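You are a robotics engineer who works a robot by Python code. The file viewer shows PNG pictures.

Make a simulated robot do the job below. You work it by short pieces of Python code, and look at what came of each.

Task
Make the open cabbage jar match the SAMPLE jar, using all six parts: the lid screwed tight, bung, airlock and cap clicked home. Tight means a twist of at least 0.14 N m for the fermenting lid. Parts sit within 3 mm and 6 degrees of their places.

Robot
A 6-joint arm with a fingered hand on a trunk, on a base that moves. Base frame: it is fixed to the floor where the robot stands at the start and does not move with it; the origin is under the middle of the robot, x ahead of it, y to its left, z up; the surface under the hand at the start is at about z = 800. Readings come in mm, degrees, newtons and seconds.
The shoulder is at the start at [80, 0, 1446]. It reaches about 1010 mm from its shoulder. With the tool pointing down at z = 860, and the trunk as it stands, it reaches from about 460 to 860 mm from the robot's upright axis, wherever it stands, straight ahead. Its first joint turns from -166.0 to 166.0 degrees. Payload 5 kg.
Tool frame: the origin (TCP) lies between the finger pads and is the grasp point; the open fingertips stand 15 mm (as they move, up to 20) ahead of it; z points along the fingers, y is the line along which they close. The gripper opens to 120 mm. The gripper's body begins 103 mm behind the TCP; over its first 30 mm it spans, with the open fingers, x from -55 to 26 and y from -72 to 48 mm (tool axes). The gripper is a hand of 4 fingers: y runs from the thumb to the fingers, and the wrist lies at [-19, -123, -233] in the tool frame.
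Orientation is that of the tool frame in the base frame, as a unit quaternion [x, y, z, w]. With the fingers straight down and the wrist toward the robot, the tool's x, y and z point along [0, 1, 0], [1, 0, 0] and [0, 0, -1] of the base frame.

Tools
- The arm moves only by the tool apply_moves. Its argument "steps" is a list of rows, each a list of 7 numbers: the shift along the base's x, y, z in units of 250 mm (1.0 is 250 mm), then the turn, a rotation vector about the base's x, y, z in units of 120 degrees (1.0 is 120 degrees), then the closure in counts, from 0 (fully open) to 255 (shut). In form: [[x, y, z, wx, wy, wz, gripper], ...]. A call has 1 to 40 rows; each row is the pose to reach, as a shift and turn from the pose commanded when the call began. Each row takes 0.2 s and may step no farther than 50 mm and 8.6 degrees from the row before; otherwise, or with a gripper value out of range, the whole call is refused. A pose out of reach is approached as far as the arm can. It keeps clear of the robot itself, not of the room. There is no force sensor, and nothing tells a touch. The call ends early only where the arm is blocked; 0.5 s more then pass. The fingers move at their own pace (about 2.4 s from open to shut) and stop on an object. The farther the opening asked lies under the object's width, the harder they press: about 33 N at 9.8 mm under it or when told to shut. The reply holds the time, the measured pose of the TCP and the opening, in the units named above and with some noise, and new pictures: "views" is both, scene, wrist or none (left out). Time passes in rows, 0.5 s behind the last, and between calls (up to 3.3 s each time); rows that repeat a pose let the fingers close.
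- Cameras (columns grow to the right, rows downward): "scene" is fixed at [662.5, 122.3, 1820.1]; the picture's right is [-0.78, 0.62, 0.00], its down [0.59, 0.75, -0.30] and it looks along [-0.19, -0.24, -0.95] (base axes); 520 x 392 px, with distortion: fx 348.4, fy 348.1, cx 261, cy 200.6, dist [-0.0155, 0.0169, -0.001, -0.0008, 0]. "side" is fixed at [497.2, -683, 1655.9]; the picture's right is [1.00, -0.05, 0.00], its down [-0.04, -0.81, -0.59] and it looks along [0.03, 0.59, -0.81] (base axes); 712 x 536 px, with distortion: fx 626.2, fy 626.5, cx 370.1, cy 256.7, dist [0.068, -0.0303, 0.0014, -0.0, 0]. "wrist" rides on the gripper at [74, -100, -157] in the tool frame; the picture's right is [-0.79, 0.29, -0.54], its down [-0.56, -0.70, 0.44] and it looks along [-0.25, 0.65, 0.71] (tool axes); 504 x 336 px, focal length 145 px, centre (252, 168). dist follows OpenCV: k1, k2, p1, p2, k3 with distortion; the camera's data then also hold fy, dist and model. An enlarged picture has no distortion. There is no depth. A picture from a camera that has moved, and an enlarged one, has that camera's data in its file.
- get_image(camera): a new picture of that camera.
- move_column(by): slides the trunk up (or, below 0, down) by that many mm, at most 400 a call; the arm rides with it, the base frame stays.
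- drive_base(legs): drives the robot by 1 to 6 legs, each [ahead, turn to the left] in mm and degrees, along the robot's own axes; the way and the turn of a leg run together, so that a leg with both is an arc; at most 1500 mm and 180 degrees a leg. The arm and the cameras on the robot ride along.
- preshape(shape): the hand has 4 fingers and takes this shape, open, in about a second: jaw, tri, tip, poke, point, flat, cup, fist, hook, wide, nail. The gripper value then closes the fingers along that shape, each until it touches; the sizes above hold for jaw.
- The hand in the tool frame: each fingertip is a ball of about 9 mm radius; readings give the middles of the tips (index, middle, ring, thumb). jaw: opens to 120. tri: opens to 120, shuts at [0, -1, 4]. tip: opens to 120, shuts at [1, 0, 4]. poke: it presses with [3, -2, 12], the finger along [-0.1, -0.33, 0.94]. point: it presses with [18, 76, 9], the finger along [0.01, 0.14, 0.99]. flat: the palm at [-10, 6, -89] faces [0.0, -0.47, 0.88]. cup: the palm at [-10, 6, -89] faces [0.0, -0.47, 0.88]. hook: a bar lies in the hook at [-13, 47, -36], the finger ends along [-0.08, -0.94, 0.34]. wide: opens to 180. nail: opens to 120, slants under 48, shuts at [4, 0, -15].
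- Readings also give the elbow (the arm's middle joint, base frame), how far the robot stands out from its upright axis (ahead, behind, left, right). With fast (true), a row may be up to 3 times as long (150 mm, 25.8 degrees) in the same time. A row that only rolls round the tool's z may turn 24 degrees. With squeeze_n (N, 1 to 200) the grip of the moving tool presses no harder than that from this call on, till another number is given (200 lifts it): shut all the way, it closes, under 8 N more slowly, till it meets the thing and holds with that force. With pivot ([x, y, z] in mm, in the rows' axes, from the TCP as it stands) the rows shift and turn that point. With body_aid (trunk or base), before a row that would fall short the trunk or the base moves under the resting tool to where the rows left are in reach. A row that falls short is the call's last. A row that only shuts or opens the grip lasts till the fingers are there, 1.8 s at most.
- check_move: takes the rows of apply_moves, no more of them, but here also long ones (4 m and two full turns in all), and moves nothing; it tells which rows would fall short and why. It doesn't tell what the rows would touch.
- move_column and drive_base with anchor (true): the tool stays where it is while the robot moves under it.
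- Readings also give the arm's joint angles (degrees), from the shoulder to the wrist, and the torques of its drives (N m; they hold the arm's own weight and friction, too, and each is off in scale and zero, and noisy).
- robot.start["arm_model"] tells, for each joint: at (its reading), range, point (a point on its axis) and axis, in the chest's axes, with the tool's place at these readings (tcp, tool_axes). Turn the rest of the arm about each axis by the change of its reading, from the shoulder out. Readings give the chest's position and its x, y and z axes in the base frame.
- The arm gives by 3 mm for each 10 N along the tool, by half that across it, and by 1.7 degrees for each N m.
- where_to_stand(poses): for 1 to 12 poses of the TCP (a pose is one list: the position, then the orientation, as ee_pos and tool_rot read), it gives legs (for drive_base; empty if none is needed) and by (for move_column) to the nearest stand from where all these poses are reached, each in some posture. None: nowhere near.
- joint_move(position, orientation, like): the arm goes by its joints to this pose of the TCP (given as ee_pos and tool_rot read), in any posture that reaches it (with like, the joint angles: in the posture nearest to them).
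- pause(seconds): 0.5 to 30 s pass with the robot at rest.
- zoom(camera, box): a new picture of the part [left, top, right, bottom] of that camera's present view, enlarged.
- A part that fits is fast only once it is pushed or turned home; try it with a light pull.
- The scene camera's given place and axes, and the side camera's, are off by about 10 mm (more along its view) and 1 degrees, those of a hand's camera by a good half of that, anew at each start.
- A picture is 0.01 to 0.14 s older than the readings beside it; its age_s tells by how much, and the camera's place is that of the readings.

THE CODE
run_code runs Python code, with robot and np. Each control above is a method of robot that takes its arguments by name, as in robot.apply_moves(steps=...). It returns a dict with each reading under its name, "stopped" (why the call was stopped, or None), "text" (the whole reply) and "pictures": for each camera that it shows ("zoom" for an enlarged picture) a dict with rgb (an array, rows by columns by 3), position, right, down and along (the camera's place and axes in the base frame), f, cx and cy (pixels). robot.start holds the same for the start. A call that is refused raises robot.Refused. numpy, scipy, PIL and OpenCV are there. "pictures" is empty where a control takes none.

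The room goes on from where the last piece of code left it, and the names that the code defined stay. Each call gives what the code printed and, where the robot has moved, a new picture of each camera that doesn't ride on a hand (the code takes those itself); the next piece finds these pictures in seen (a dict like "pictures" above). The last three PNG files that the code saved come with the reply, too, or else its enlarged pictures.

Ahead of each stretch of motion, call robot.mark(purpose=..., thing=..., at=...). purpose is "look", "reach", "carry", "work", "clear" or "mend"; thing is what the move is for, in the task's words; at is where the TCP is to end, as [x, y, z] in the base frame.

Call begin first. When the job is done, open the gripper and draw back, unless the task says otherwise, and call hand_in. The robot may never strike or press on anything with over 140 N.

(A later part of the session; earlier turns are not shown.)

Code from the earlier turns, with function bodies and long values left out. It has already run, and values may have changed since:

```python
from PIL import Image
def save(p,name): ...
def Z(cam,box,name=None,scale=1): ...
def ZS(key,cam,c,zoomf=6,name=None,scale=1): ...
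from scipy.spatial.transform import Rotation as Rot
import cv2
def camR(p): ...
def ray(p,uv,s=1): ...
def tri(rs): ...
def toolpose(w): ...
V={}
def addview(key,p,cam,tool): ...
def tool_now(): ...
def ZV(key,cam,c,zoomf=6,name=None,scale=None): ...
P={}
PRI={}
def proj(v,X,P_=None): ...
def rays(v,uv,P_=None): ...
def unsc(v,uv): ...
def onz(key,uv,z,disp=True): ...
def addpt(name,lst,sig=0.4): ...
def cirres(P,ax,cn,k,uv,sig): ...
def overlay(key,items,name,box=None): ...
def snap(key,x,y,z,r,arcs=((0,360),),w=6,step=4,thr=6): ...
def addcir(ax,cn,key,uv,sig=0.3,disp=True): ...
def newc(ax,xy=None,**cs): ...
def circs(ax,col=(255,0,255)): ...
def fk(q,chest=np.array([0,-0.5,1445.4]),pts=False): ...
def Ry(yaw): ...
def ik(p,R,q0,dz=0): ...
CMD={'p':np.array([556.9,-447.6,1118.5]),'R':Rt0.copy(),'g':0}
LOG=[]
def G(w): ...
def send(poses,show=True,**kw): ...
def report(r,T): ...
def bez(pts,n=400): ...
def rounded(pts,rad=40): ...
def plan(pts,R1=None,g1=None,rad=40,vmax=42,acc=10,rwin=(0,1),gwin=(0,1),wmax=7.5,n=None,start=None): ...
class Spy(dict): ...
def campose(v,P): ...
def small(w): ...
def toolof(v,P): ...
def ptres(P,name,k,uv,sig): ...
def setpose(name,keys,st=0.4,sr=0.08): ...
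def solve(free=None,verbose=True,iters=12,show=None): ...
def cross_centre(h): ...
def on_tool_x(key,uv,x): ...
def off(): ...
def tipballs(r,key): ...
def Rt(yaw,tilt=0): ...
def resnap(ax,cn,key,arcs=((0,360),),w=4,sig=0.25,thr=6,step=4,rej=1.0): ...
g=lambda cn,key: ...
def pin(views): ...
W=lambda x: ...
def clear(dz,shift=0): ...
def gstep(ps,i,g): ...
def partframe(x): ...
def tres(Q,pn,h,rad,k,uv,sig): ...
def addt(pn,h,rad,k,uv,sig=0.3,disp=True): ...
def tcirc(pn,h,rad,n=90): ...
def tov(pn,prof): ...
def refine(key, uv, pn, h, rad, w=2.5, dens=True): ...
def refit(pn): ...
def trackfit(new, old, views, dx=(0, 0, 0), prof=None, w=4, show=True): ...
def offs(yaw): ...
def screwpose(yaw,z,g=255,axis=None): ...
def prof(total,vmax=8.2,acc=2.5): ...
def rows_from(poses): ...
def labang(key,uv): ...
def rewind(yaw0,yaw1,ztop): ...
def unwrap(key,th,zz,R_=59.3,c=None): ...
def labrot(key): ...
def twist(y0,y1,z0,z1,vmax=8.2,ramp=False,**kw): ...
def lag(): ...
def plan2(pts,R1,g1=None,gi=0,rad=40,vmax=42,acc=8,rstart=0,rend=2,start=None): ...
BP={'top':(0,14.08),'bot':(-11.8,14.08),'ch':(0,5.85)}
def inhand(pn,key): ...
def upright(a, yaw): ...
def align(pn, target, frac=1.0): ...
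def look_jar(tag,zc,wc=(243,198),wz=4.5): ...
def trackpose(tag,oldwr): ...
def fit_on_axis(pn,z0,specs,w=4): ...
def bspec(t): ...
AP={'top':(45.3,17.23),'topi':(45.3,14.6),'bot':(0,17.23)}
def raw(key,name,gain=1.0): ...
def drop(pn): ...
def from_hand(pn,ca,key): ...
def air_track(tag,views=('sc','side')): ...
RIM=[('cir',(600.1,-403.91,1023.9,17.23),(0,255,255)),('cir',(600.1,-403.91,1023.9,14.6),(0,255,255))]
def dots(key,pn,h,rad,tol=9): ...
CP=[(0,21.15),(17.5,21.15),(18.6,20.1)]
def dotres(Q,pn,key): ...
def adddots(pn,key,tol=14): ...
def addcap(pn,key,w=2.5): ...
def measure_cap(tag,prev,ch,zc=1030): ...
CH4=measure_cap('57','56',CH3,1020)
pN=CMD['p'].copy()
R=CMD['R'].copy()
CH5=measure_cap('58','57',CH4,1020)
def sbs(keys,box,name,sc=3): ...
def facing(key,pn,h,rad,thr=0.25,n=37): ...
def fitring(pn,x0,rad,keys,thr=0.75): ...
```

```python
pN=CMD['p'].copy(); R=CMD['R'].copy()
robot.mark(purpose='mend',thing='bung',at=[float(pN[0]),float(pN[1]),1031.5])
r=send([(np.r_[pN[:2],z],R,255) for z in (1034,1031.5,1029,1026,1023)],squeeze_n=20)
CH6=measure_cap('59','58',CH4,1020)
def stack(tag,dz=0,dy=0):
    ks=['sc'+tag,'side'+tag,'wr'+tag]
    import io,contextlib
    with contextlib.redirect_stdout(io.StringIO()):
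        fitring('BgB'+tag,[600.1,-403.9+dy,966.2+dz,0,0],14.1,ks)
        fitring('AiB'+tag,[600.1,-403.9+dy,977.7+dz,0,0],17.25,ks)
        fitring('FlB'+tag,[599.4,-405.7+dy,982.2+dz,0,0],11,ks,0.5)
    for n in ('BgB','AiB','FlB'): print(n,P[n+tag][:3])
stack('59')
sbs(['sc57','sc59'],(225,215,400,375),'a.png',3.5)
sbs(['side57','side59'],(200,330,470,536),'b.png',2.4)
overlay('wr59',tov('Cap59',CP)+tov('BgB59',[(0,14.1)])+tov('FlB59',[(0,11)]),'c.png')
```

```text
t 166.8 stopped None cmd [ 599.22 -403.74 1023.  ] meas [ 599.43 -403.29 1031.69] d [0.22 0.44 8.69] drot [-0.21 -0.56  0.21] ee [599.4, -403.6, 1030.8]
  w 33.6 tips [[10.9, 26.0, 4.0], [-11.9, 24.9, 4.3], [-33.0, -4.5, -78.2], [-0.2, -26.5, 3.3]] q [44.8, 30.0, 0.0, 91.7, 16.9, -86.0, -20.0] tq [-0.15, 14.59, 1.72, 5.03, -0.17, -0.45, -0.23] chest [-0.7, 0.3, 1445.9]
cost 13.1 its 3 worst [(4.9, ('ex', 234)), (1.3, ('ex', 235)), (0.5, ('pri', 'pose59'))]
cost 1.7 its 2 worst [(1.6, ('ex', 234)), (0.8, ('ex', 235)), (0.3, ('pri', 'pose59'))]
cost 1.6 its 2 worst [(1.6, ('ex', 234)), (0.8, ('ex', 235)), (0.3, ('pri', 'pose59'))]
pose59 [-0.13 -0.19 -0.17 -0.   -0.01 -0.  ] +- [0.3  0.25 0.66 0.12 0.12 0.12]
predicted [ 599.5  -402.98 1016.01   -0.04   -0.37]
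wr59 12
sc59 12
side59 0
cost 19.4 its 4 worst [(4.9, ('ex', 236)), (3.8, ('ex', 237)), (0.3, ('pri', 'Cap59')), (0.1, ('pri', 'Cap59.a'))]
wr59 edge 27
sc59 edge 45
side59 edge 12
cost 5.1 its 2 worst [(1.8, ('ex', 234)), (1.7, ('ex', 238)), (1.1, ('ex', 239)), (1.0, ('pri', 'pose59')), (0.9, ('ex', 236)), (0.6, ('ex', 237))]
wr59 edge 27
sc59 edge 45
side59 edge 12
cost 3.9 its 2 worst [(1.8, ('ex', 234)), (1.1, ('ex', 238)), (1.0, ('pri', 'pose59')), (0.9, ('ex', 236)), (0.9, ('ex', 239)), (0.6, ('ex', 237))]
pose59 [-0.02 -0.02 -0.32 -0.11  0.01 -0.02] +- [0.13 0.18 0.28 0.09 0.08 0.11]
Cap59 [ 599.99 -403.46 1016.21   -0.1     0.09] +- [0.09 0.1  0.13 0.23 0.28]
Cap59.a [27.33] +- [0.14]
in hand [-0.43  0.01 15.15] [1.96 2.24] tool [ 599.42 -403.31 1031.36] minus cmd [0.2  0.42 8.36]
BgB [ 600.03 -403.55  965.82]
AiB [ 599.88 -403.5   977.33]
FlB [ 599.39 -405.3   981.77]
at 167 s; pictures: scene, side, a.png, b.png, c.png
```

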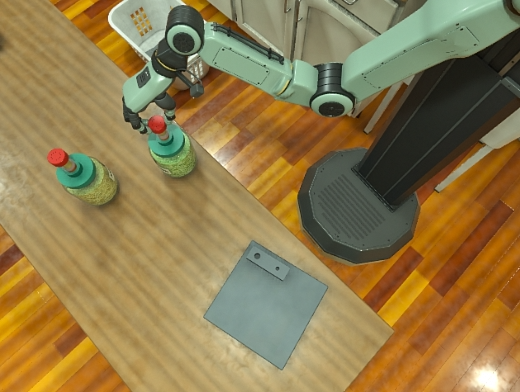

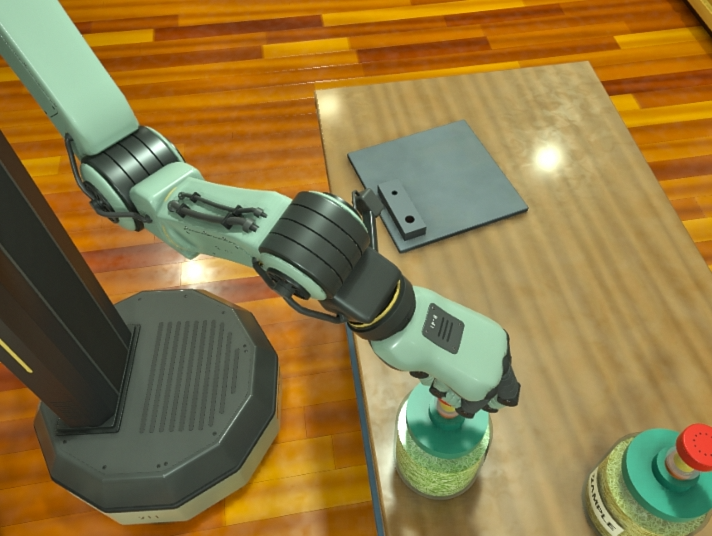

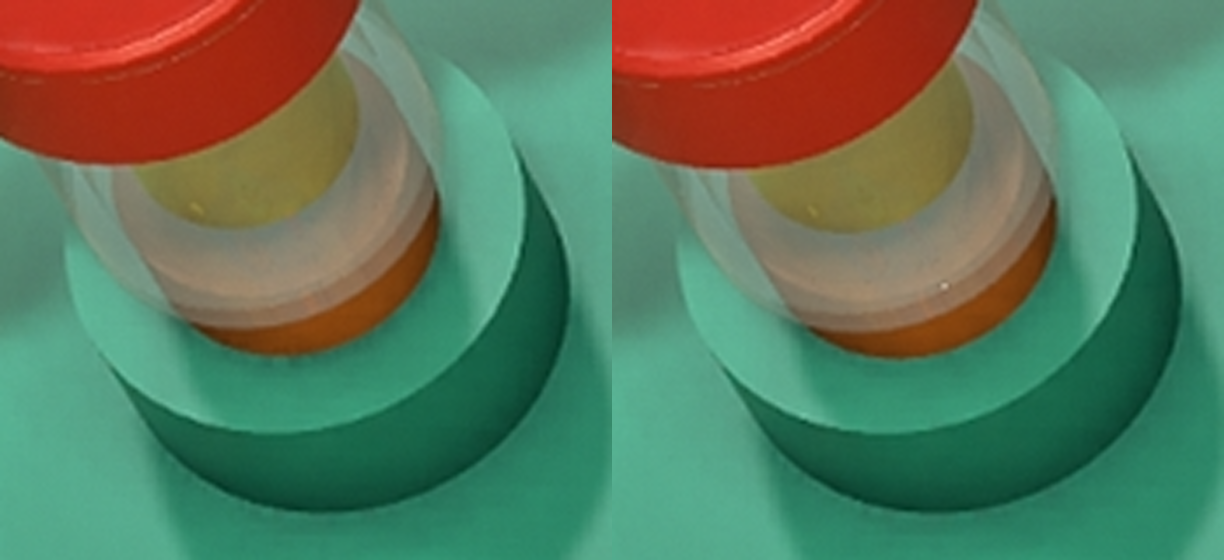

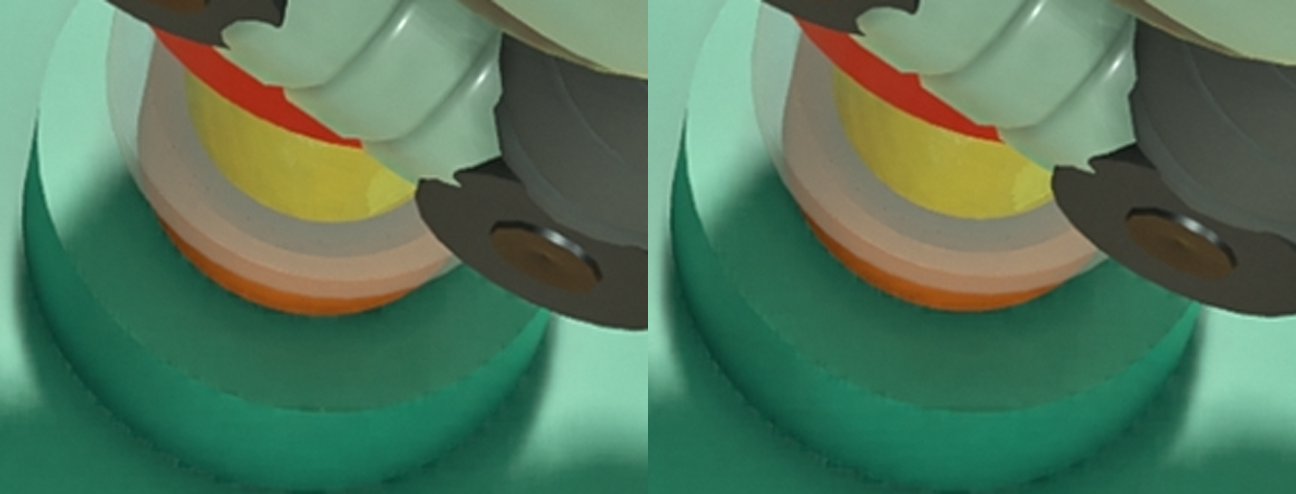

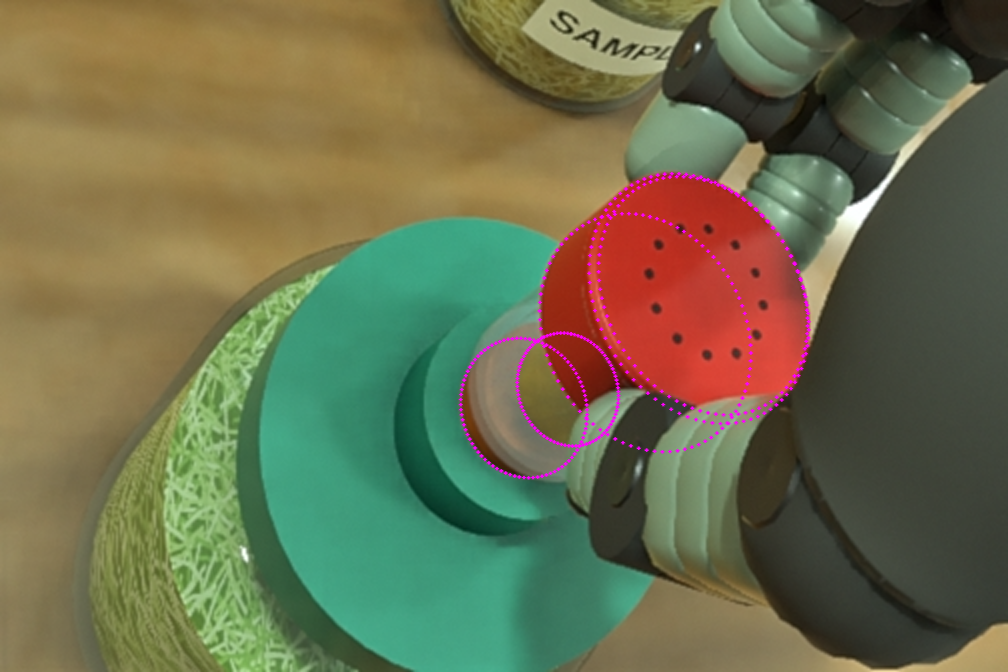

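```python
pN=CMD['p'].copy(); R=CMD['R'].copy()
robot.mark(purpose='work',thing='bung',at=[float(pN[0]),float(pN[1]),1033.5])
r=send([(np.r_[pN[:2],z],R,255) for z in (1026,1029,1031.5,1033.2,1034.2,1034.8)])
CH7=measure_cap('60','59',CH5,1020)
stack('60',0.5,0.2)
sbs(['sc59','sc60'],(225,215,400,375),'a.png',3.5)
sbs(['side59','side60'],(200,330,470,536),'b.png',2.4)
overlay('wr60',tov('Cap60',CP)+tov('BgB60',[(0,14.1)])+tov('FlB60',[(0,11)]),'c.png')
```

```text
t 168.4 stopped None cmd [ 599.22 -403.74 1034.8 ] meas [ 599.93 -404.23 1035.57] d [ 0.71 -0.5   0.77] drot [-0.07 -0.04  0.21] ee [600.3, -404.4, 1034.3]
  w 33.5 tips [[10.9, 26.0, 4.0], [-11.9, 24.9, 4.3], [-33.0, -4.5, -78.2], [-0.2, -26.5, 3.3]] q [44.8, 30.4, 0.0, 91.9, 16.8, -87.1, -19.7] tq [0.82, 24.09, 1.44, 10.67, 0.72, 1.32, 0.0] chest [0.4, -0.1, 1445.6]
cost 48.3 its 4 worst [(9.6, ('ex', 250)), (1.6, ('ex', 251)), (1.2, ('pri', 'pose60'))]
cost 1.9 its 2 worst [(1.2, ('ex', 250)), (1.2, ('pri', 'pose60')), (0.9, ('ex', 251))]
cost 1.9 its 1 worst [(1.2, ('ex', 250)), (1.2, ('pri', 'pose60')), (0.9, ('ex', 251))]
pose60 [ 0.08  0.94 -0.73  0.02 -0.    0.  ] +- [0.29 0.26 0.67 0.12 0.12 0.12]
predicted [ 600.16 -402.98 1018.32   -0.66   -0.05]
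wr60 12
sc60 12
side60 0
cost 7.9 its 3 worst [(3.1, ('ex', 252)), (2.5, ('ex', 253)), (0.3, ('pri', 'Cap60')), (0.1, ('pri', 'Cap60.a'))]
wr60 edge 27
sc60 edge 42
side60 edge 15
cost 3.4 its 2 worst [(1.4, ('pri', 'pose60')), (1.3, ('ex', 250)), (1.2, ('ex', 254)), (0.7, ('ex', 252)), (0.7, ('ex', 255)), (0.6, ('ex', 251))]
wr60 edge 27
sc60 edge 42
side60 edge 15
cost 3.3 its 1 worst [(1.4, ('pri', 'pose60')), (1.3, ('ex', 250)), (1.1, ('ex', 254)), (0.7, ('ex', 252)), (0.7, ('ex', 255)), (0.6, ('ex', 251))]
pose60 [ 0.18  0.98 -0.93 -0.03  0.01 -0.01] +- [0.13 0.18 0.28 0.09 0.08 0.11]
Cap60 [ 600.72 -403.47 1018.11   -0.19    0.6 ] +- [0.09 0.11 0.14 0.23 0.28]
Cap60.a [27.37] +- [0.14]
in hand [-0.54  0.17 16.54] [2.24 2.14] tool [ 600.1  -403.25 1034.64] minus cmd [ 0.89  0.49 -0.16]
BgB [ 600.29 -403.58  967.53]
AiB [ 600.32 -404.11  978.19]
FlB [ 599.8  -405.34  983.61]
at 168 s; pictures: scene, side, a.png, b.png, c.png
```

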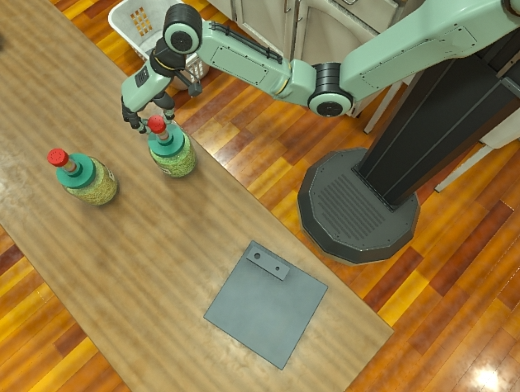

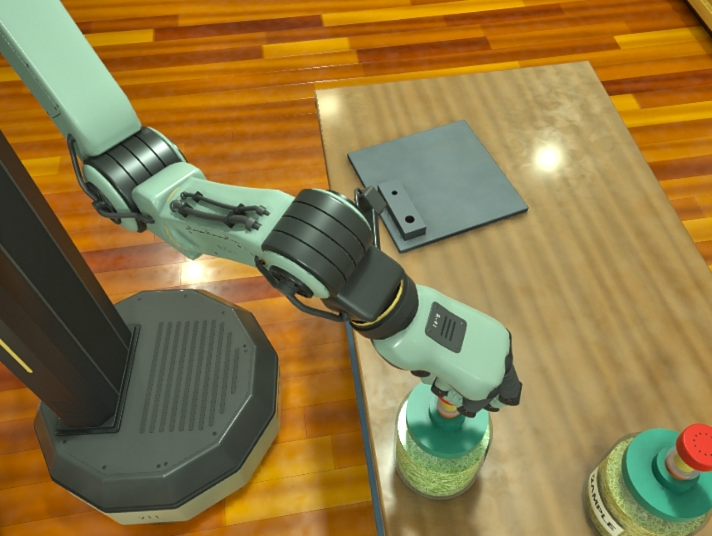

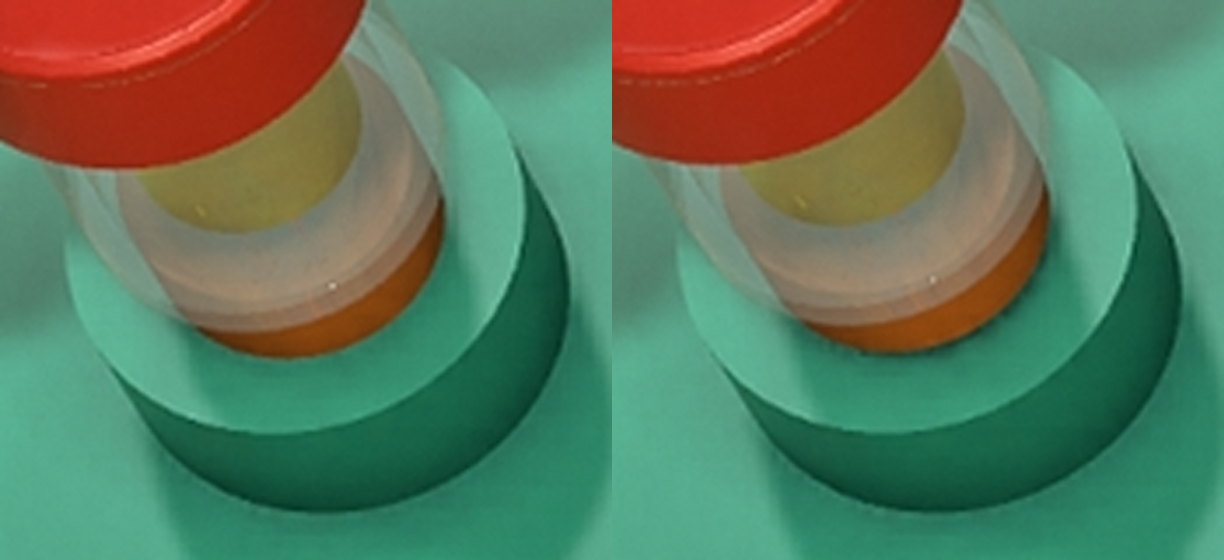

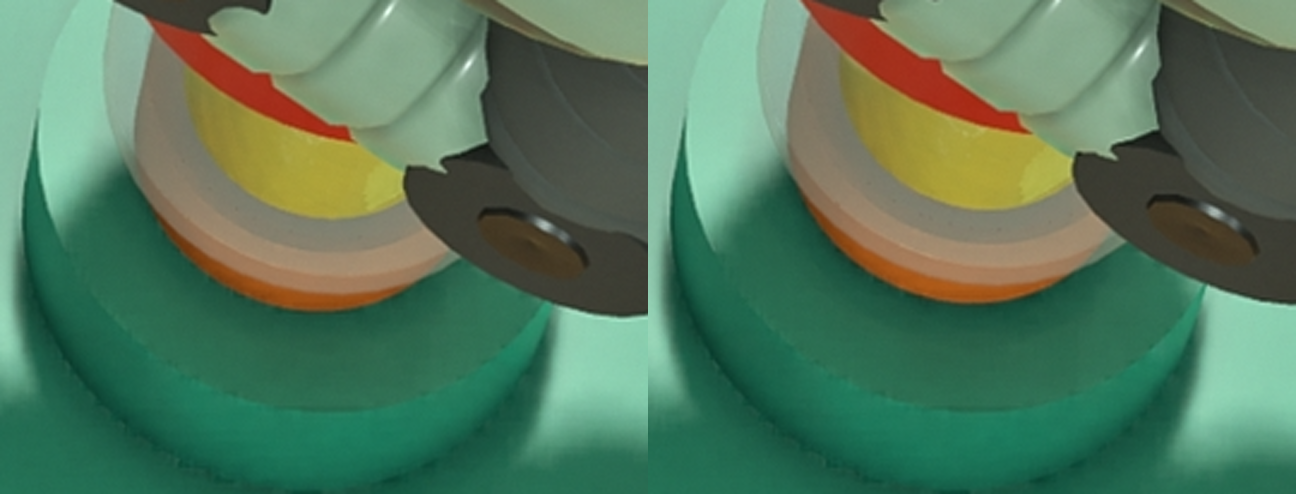

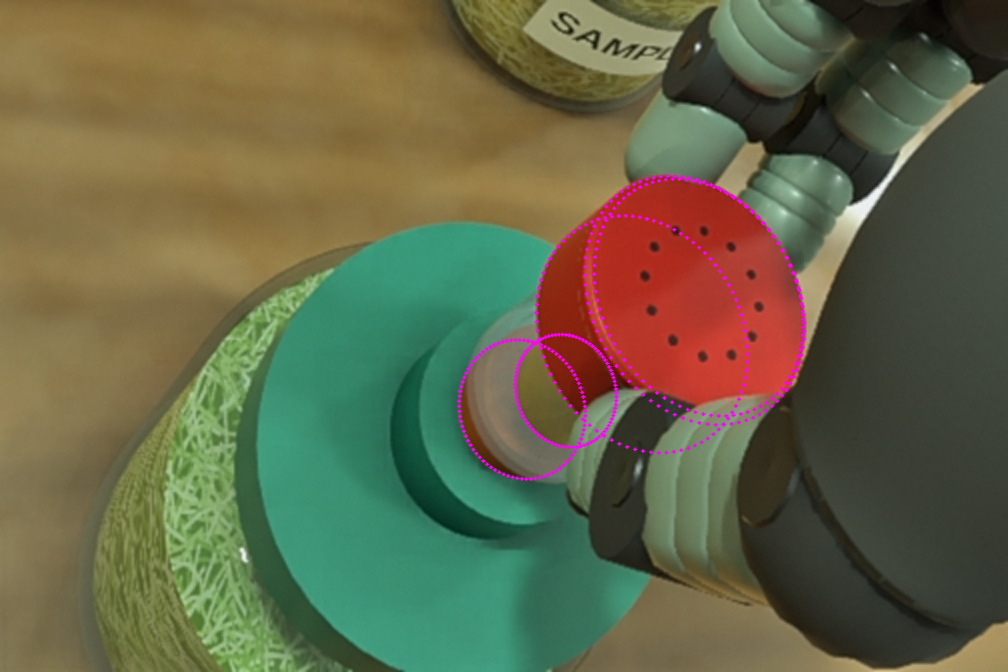

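```python
for k in P:
    if k.startswith(('Bg','Air','Bung','B.','A.','L.')): print(k,P[k])
print([ (k,V[k].get('t')) for k in V if k.startswith('wr')][-32:])
for k in V:
    if k.startswith('wr') and V[k].get('pose') and k[2:4].isdigit() and 28<=int(k[2:4])<=42: print(k,toolof(V[k],P)[1])
```

```text
L.top [829.7   48.31]
L.bot [811.68  48.29]
L.boss [846.41  21.96]
L.ch [846.44   9.15]
L.hole [844.96   8.09]
B.top [845.31  14.08]
B.bot [833.85  14.06]
B.ch [845.35   5.85]
A.top [878.92  17.2 ]
A.topi [878.92  14.61]
A.bot [833.89  17.27]
A.tube [867.96   4.59]
A.hole [832.73   5.28]
Bg27 [595.89 -13.99 846.57  -1.71   5.89]
Bg28 [595.85 -14.27 851.68  -1.2    5.05]
Bg29 [ 600.28 -403.22 1001.61    2.03   -1.92]
Bg30 [ 600.   -404.29  985.39    0.54   -1.11]
Bg31 [ 599.78 -403.91  981.15    0.31   -1.01]
Bg32 [ 600.82 -404.21  978.94   -0.09    4.43]
Bg33 [ 600.41 -404.11  979.13   -0.06    0.04]
Bg34 [ 600.11 -403.89  977.91   -0.09    0.09]
Bg35 [ 600.11 -403.9   977.84    0.01    0.  ]
Air37 [572.23  47.09 838.6    0.     0.  ]
Air38 [ 598.13 -406.15 1002.62   -0.43    0.54]
Air39 [ 601.8  -403.46  994.56   -0.38   -0.09]
Air40 [ 600.51 -403.48  986.79    0.34   -0.3 ]
Air41 [ 600.2  -403.88  977.48    0.61   -0.31]
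Air42 [ 600.04 -403.81  977.71    0.74   -0.07]
AirF [ 600.1  -403.91  978.56    0.     -0.  ]
BgB57 [ 600.23 -403.98  965.98   -0.01    0.  ]
BgB58 [ 600.08 -403.5   968.77   -0.     -0.  ]
BgB59 [ 600.03 -403.55  965.82   -0.01    0.  ]
BgB60 [ 600.29 -403.58  967.53   -0.01    0.  ]
[('wr33', None), ('wr34', None), ('wr35', None), ('wr35j', None), ('wr36', None), ('wr37', None), ('wr38', None), ('wr39', None), ('wr40', None), ('wr41', None), ('wr42', None), ('wr43', None), ('wr43j', None), ('wrF0', None), ('wr44', None), ('wr45', None), ('wr46', None), ('wr47', None), ('wr48', None), ('wr49', None), ('wr50', None), ('wr50j', None), ('wr51', None), ('wr52', None), ('wr53', None), ('wr54', None), ('wr55', None), ('wr56', None), ('wr57', None), ('wr58', None), ('wr59', None), ('wr60', None)]
wr28 [594.44 -14.27 852.34]
wr29 [ 599.35 -401.95 1002.31]
wr30 [ 599.29 -403.16  985.66]
wr31 [ 598.88 -402.73  981.2 ]
wr32 [ 598.98 -402.62  979.7 ]
wr33 [ 628.47 -415.79  999.7 ]
wr34 [ 631.41 -414.67  991.9 ]
wr35 [573.    46.71 856.48]
wr35j [573.    46.71 856.48]
wr36 [572.95  47.33 856.15]
wr37 [572.87  46.83 862.07]
wr38 [ 599.29 -405.85 1025.65]
wr39 [ 602.55 -403.17 1018.36]
wr40 [ 601.35 -403.75 1010.05]
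wr41 [ 600.95 -403.53 1000.09]
wr42 [ 600.91 -403.79 1001.63]
at 168 s; pictures: none, as the robot has not moved
```

```python
print([k for k in V if k.endswith('29') or k.endswith('38')])
it=tov('Bg29',[(0,14.08),(-11.8,14.08),(-11.8-10,7.5),(-11.8-20,7.5)])
overlay('sc29',it,'a.png'); overlay('wr29',it,'b.png'); raw('sc29','c.png')
```

```text
['wr29', 'side29', 'sc29', 'sc38', 'side38', 'wr38']
at 168 s; pictures: a.png, b.png, c.png
```

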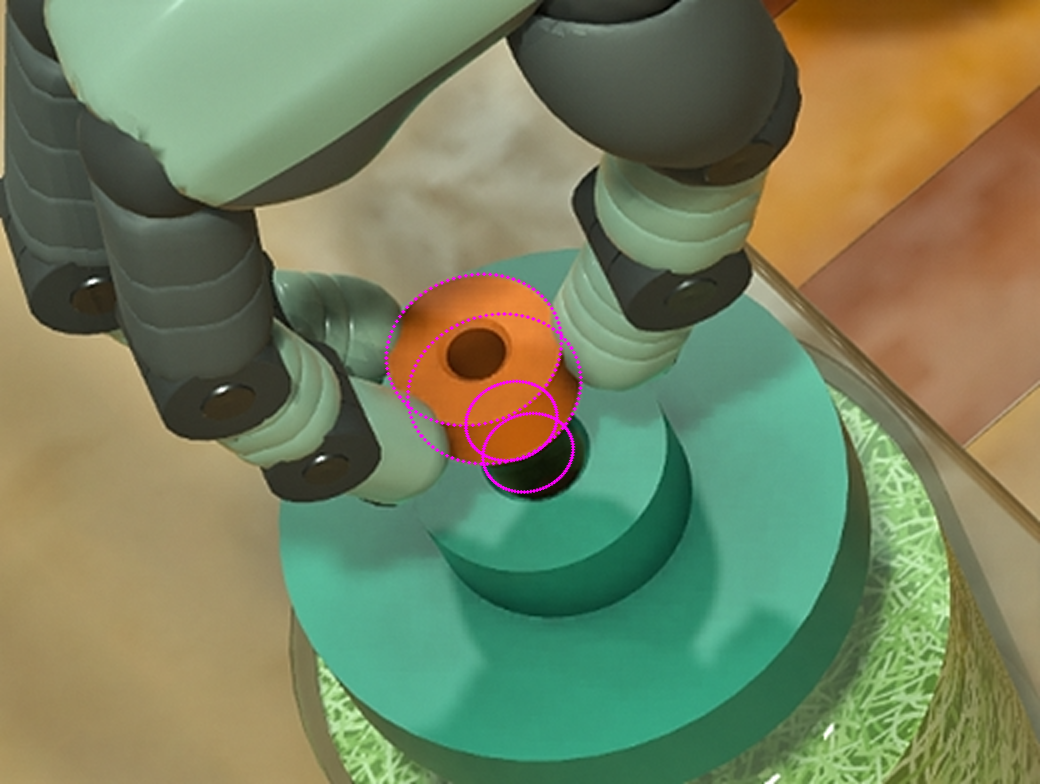

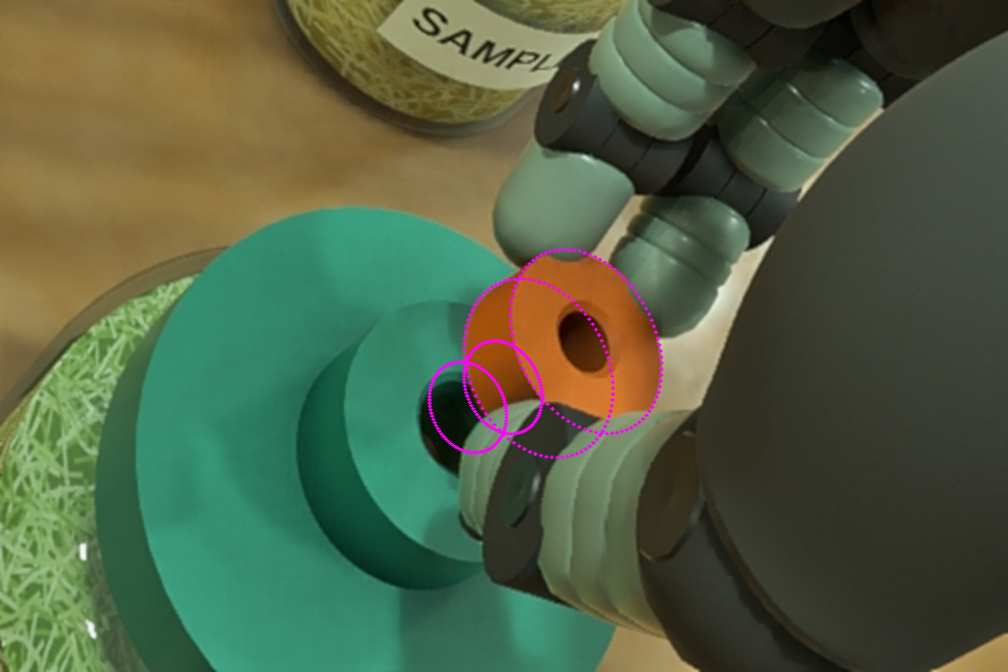

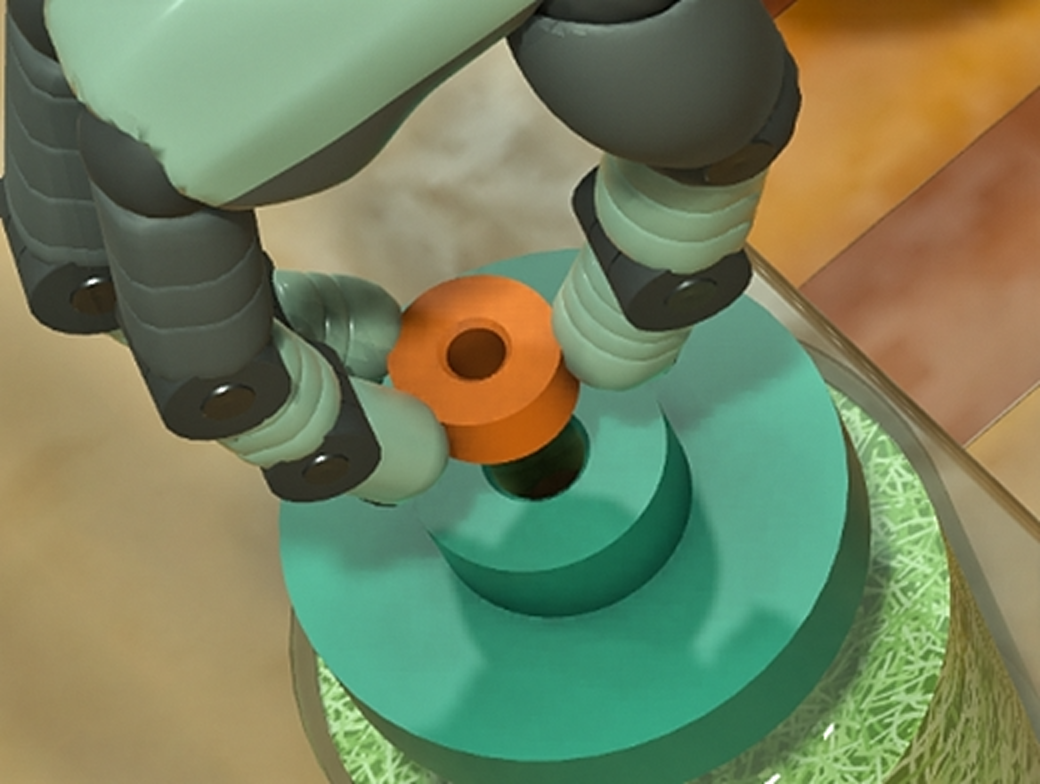

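```python
pN=CMD['p'].copy(); R=CMD['R'].copy()
dR=Rot.from_rotvec(np.radians([0.2,-0.4,0])).as_matrix(); R1=dR@R
p1=pN+[-0.5,-0.5,10]
robot.mark(purpose='mend',thing='bung',at=[float(x) for x in p1])
r=send(plan([p1],R1,acc=3,vmax=5,n=4))
CH8=measure_cap('61','60',CH7,1020)
dz=P['Cap61'][2]-1016.5
stack('61',dz,P['Cap61'][1]+403.9)
for k,n in (('wr61','a.png'),('side61','b.png'),('sc61','c.png')): overlay(k,tov('BgB61',[(0,14.1)])+tov('FlB61',[(0,11)])+[('cir',(600.13,-403.93,966.2,9.15),(0,255,255))],n)
```

```text
t 169.4 stopped None cmd [ 598.72 -404.24 1044.8 ] meas [ 598.95 -404.5  1044.93] d [ 0.24 -0.27  0.13] drot [-0.12  0.33  0.13] ee [598.9, -404.0, 1045.9]
  w 33.5 tips [[10.9, 26.0, 4.0], [-11.9, 24.9, 4.3], [-33.0, -4.5, -78.2], [-0.2, -26.5, 3.3]] q [44.9, 31.1, 0.0, 92.7, 16.8, -88.5, -19.4] tq [0.63, 24.49, 1.66, 11.18, 0.6, 1.14, 0.02] chest [0.4, -0.1, 1445.6]
cost 15.4 its 3 worst [(3.9, ('ex', 267)), (3.9, ('ex', 266)), (0.7, ('pri', 'pose61'))]
cost 9.3 its 2 worst [(3.4, ('ex', 267)), (2.5, ('ex', 266)), (0.7, ('pri', 'pose61'))]
cost 0.7 its 2 worst [(0.8, ('ex', 266)), (0.7, ('ex', 267)), (0.3, ('pri', 'pose61'))]
pose61 [ 0.06  0.19 -0.26  0.   -0.    0.  ] +- [0.3  0.26 0.68 0.12 0.12 0.12]
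predicted [ 599.64 -404.47 1028.13    0.      0.56]
wr61 12
sc61 12
side61 0
cost 15.6 its 4 worst [(4.4, ('ex', 268)), (3.5, ('ex', 269)), (0.1, ('pri', 'Cap61.a')), (0.0, ('pri', 'Cap61'))]
wr61 edge 27
sc61 edge 45
side61 edge 18
cost 2.8 its 2 worst [(1.2, ('ex', 270)), (1.1, ('ex', 266)), (0.9, ('pri', 'pose61')), (0.9, ('ex', 268)), (0.7, ('ex', 271)), (0.6, ('ex', 269))]
wr61 edge 27
sc61 edge 45
side61 edge 18
cost 2.7 its 1 worst [(1.2, ('ex', 270)), (1.1, ('ex', 266)), (1.0, ('pri', 'pose61')), (0.9, ('ex', 268)), (0.7, ('ex', 271)), (0.6, ('ex', 269))]
pose61 [ 0.15  0.39 -0.34 -0.09  0.02 -0.  ] +- [0.14 0.18 0.29 0.08 0.07 0.11]
Cap61 [ 599.67 -404.21 1028.17    0.02    0.6 ] +- [0.09 0.11 0.13 0.23 0.28]
Cap61.a [27.3] +- [0.14]
in hand [-0.46  0.09 16.42] [2.14 2.2 ] tool [ 599.11 -404.11 1044.58] minus cmd [ 0.39  0.12 -0.22]
BgB [ 599.21 -404.2   977.56]
AiB [ 599.26 -404.22  989.3 ]
FlB [ 598.64 -405.99  993.71]
at 169 s; pictures: scene, side, a.png, b.png, c.png
```

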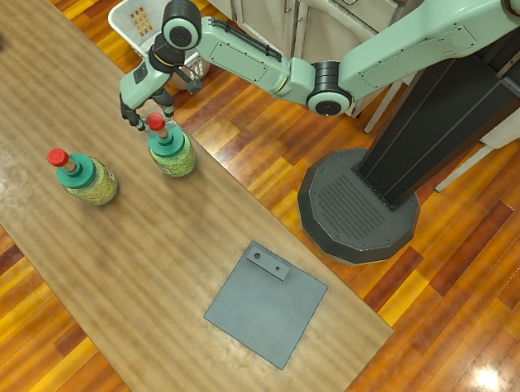

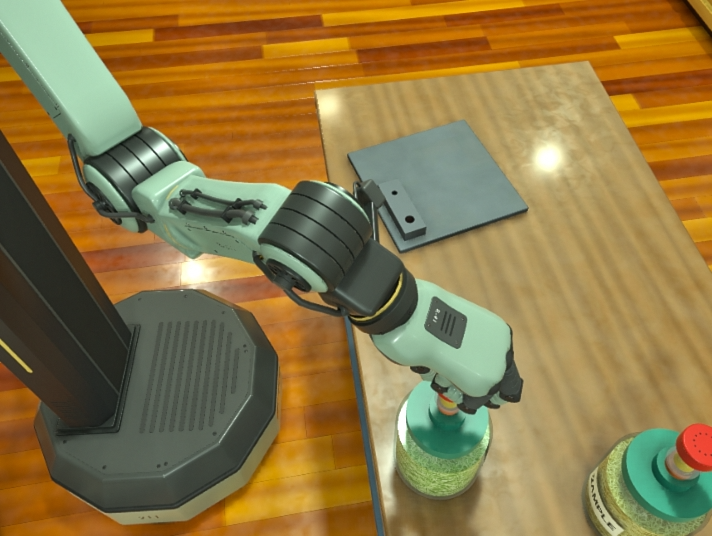

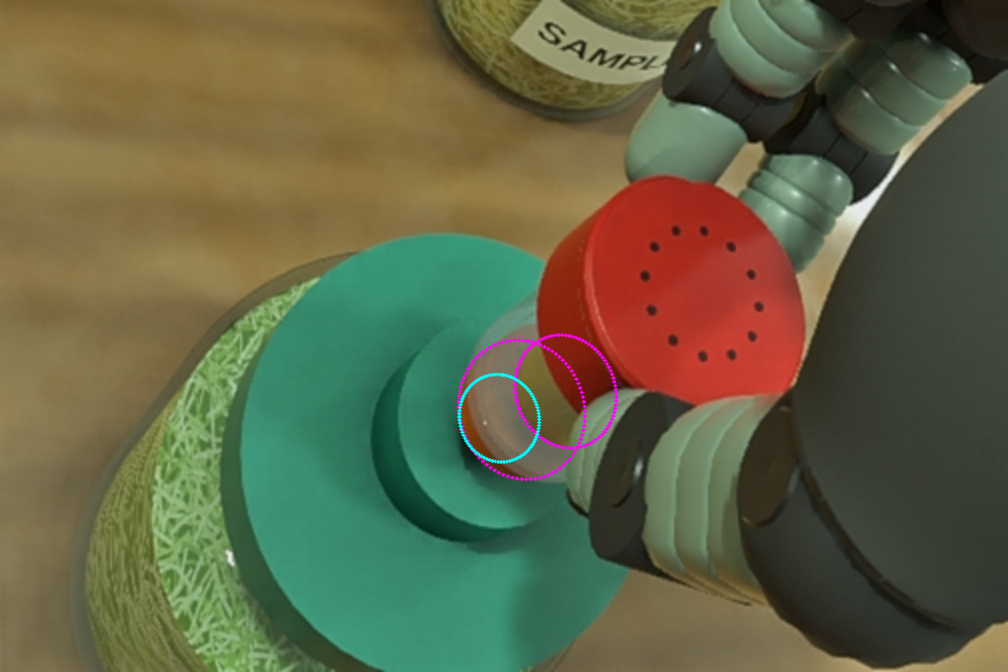

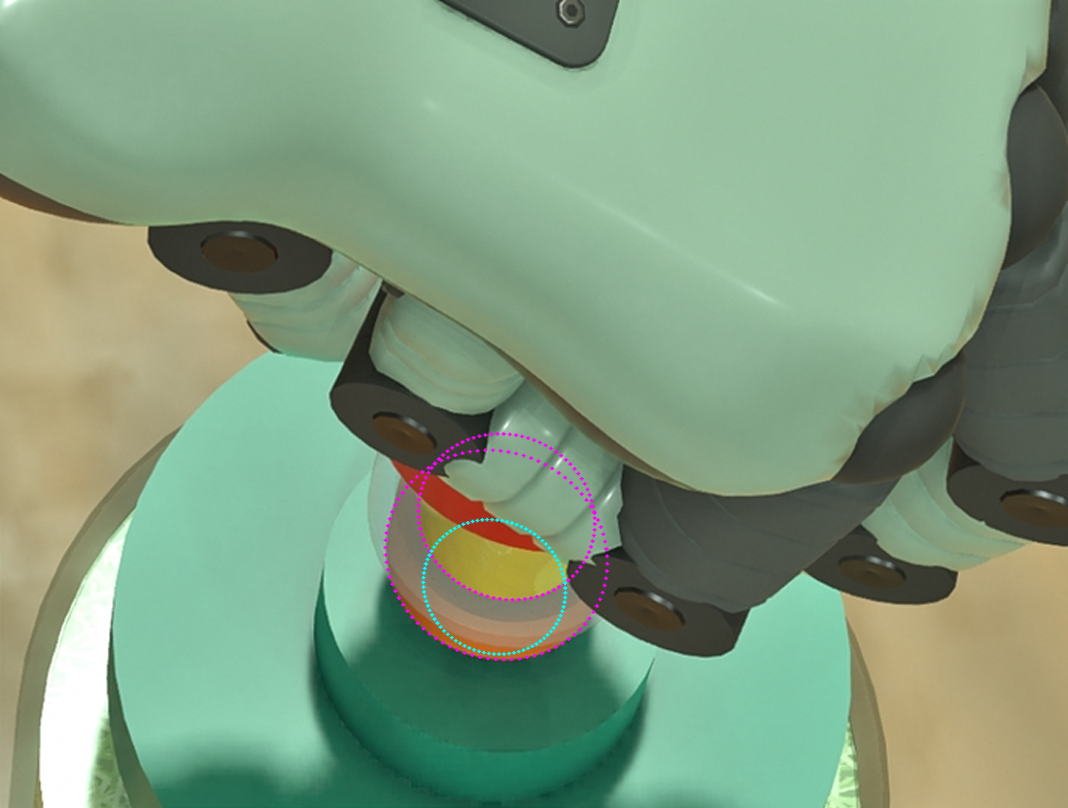

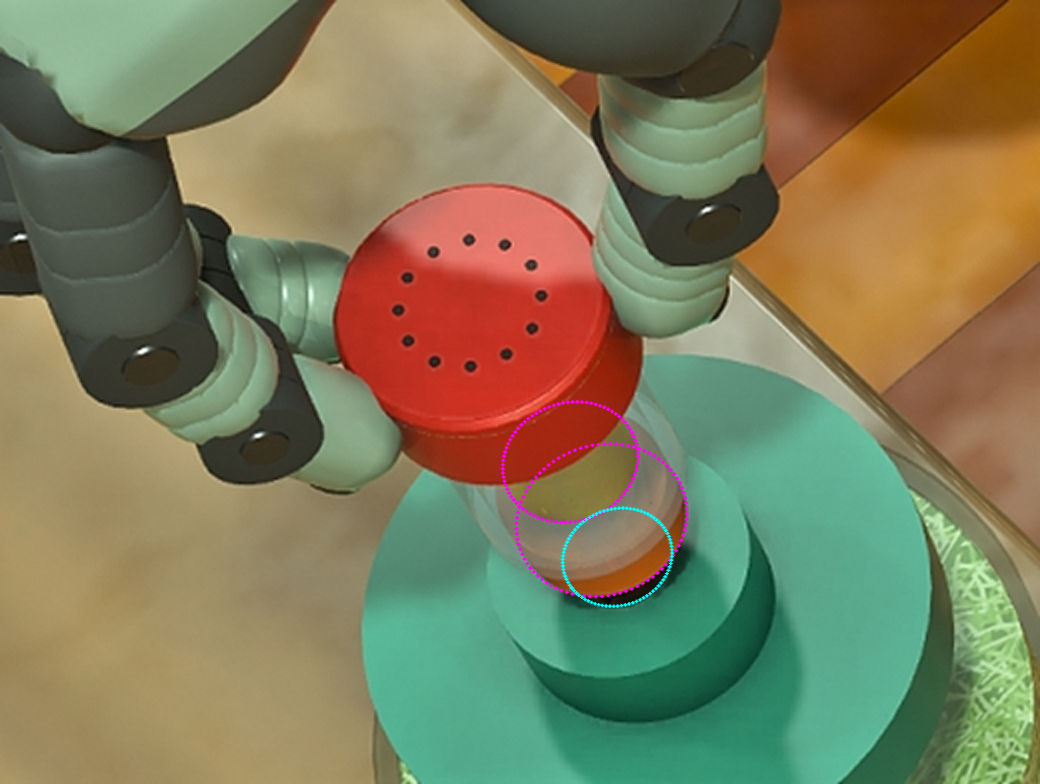

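```python
pN=CMD['p'].copy(); R1=Rot.from_rotvec(np.radians([0,-0.35,0])).as_matrix()@CMD['R']
d=np.array([0.4,0.35,0])
r=send([(pN+d+[0,0,z],R1,255) for z in (-1,-3,-6,-9,-11.6)])
CH9=measure_cap('62','61',CH8,1020)
dz=P['Cap62'][2]-1016.5
stack('62',dz,P['Cap62'][1]+403.9)
for k,n in (('wr62','a.png'),('side62','b.png'),('sc62','c.png')): overlay(k,tov('BgB62',[(0,14.1)])+tov('FlB62',[(0,11)]),n)
```

```text
t 170.6 stopped None cmd [ 599.12 -403.89 1033.2 ] meas [ 599.55 -404.35 1034.41] d [ 0.44 -0.47  1.21] drot [ 0.01 -0.    0.21] ee [598.0, -403.1, 1034.1]
  w 33.5 tips [[10.9, 26.0, 4.0], [-11.9, 24.9, 4.3], [-33.0, -4.5, -78.2], [-0.2, -26.5, 3.3]] q [45.1, 30.0, 0.0, 92.2, 17.4, -86.6, -19.9] tq [-0.22, 22.54, 1.35, 10.09, 0.45, 0.98, 0.0] chest [0.2, 0.1, 1445.6]
cost 10.7 its 3 worst [(4.3, ('ex', 282)), (1.5, ('ex', 283)), (1.0, ('pri', 'pose62'))]
cost 1.5 its 2 worst [(1.1, ('ex', 282)), (1.0, ('pri', 'pose62')), (0.9, ('ex', 283))]
cost 1.4 its 2 worst [(1.1, ('ex', 282)), (1.0, ('pri', 'pose62')), (0.9, ('ex', 283))]
pose62 [-0.42  0.66 -0.55  0.01  0.    0.  ] +- [0.3  0.25 0.67 0.12 0.12 0.12]
predicted [ 599.72 -403.68 1017.5     0.23   -0.11]
wr62 12
sc62 12
side62 0
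cost 23.8 its 5 worst [(5.4, ('ex', 284)), (4.3, ('ex', 285)), (0.2, ('pri', 'Cap62')), (0.0, ('pri', 'Cap62.a'))]
wr62 edge 27
sc62 edge 42
side62 edge 9
cost 7.6 its 3 worst [(2.0, ('ex', 284)), (2.0, ('pri', 'pose62')), (1.8, ('ex', 285)), (1.4, ('ex', 282)), (0.9, ('ex', 283)), (0.7, ('ex', 287))]
wr62 edge 27
sc62 edge 42
side62 edge 12
cost 7.6 its 1 worst [(2.0, ('ex', 284)), (2.0, ('pri', 'pose62')), (1.8, ('ex', 285)), (1.4, ('ex', 282)), (0.9, ('ex', 283)), (0.7, ('ex', 287))]
pose62 [-0.18  0.85 -0.7  -0.09  0.07 -0.16] +- [0.14 0.18 0.28 0.09 0.08 0.11]
Cap62 [ 599.84 -403.65 1017.51   -0.12   -0.07] +- [0.09 0.1  0.13 0.23 0.29]
Cap62.a [27.72] +- [0.14]
in hand [-0.61  0.04 16.25] [2.38 2.09] tool [ 599.2  -403.46 1033.76] minus cmd [0.08 0.42 0.56]
BgB [ 599.98 -403.67  967.01]
AiB [ 599.76 -403.63  978.65]
FlB [ 599.14 -405.39  983.09]
at 171 s; pictures: scene, side, a.png, b.png, c.png
```

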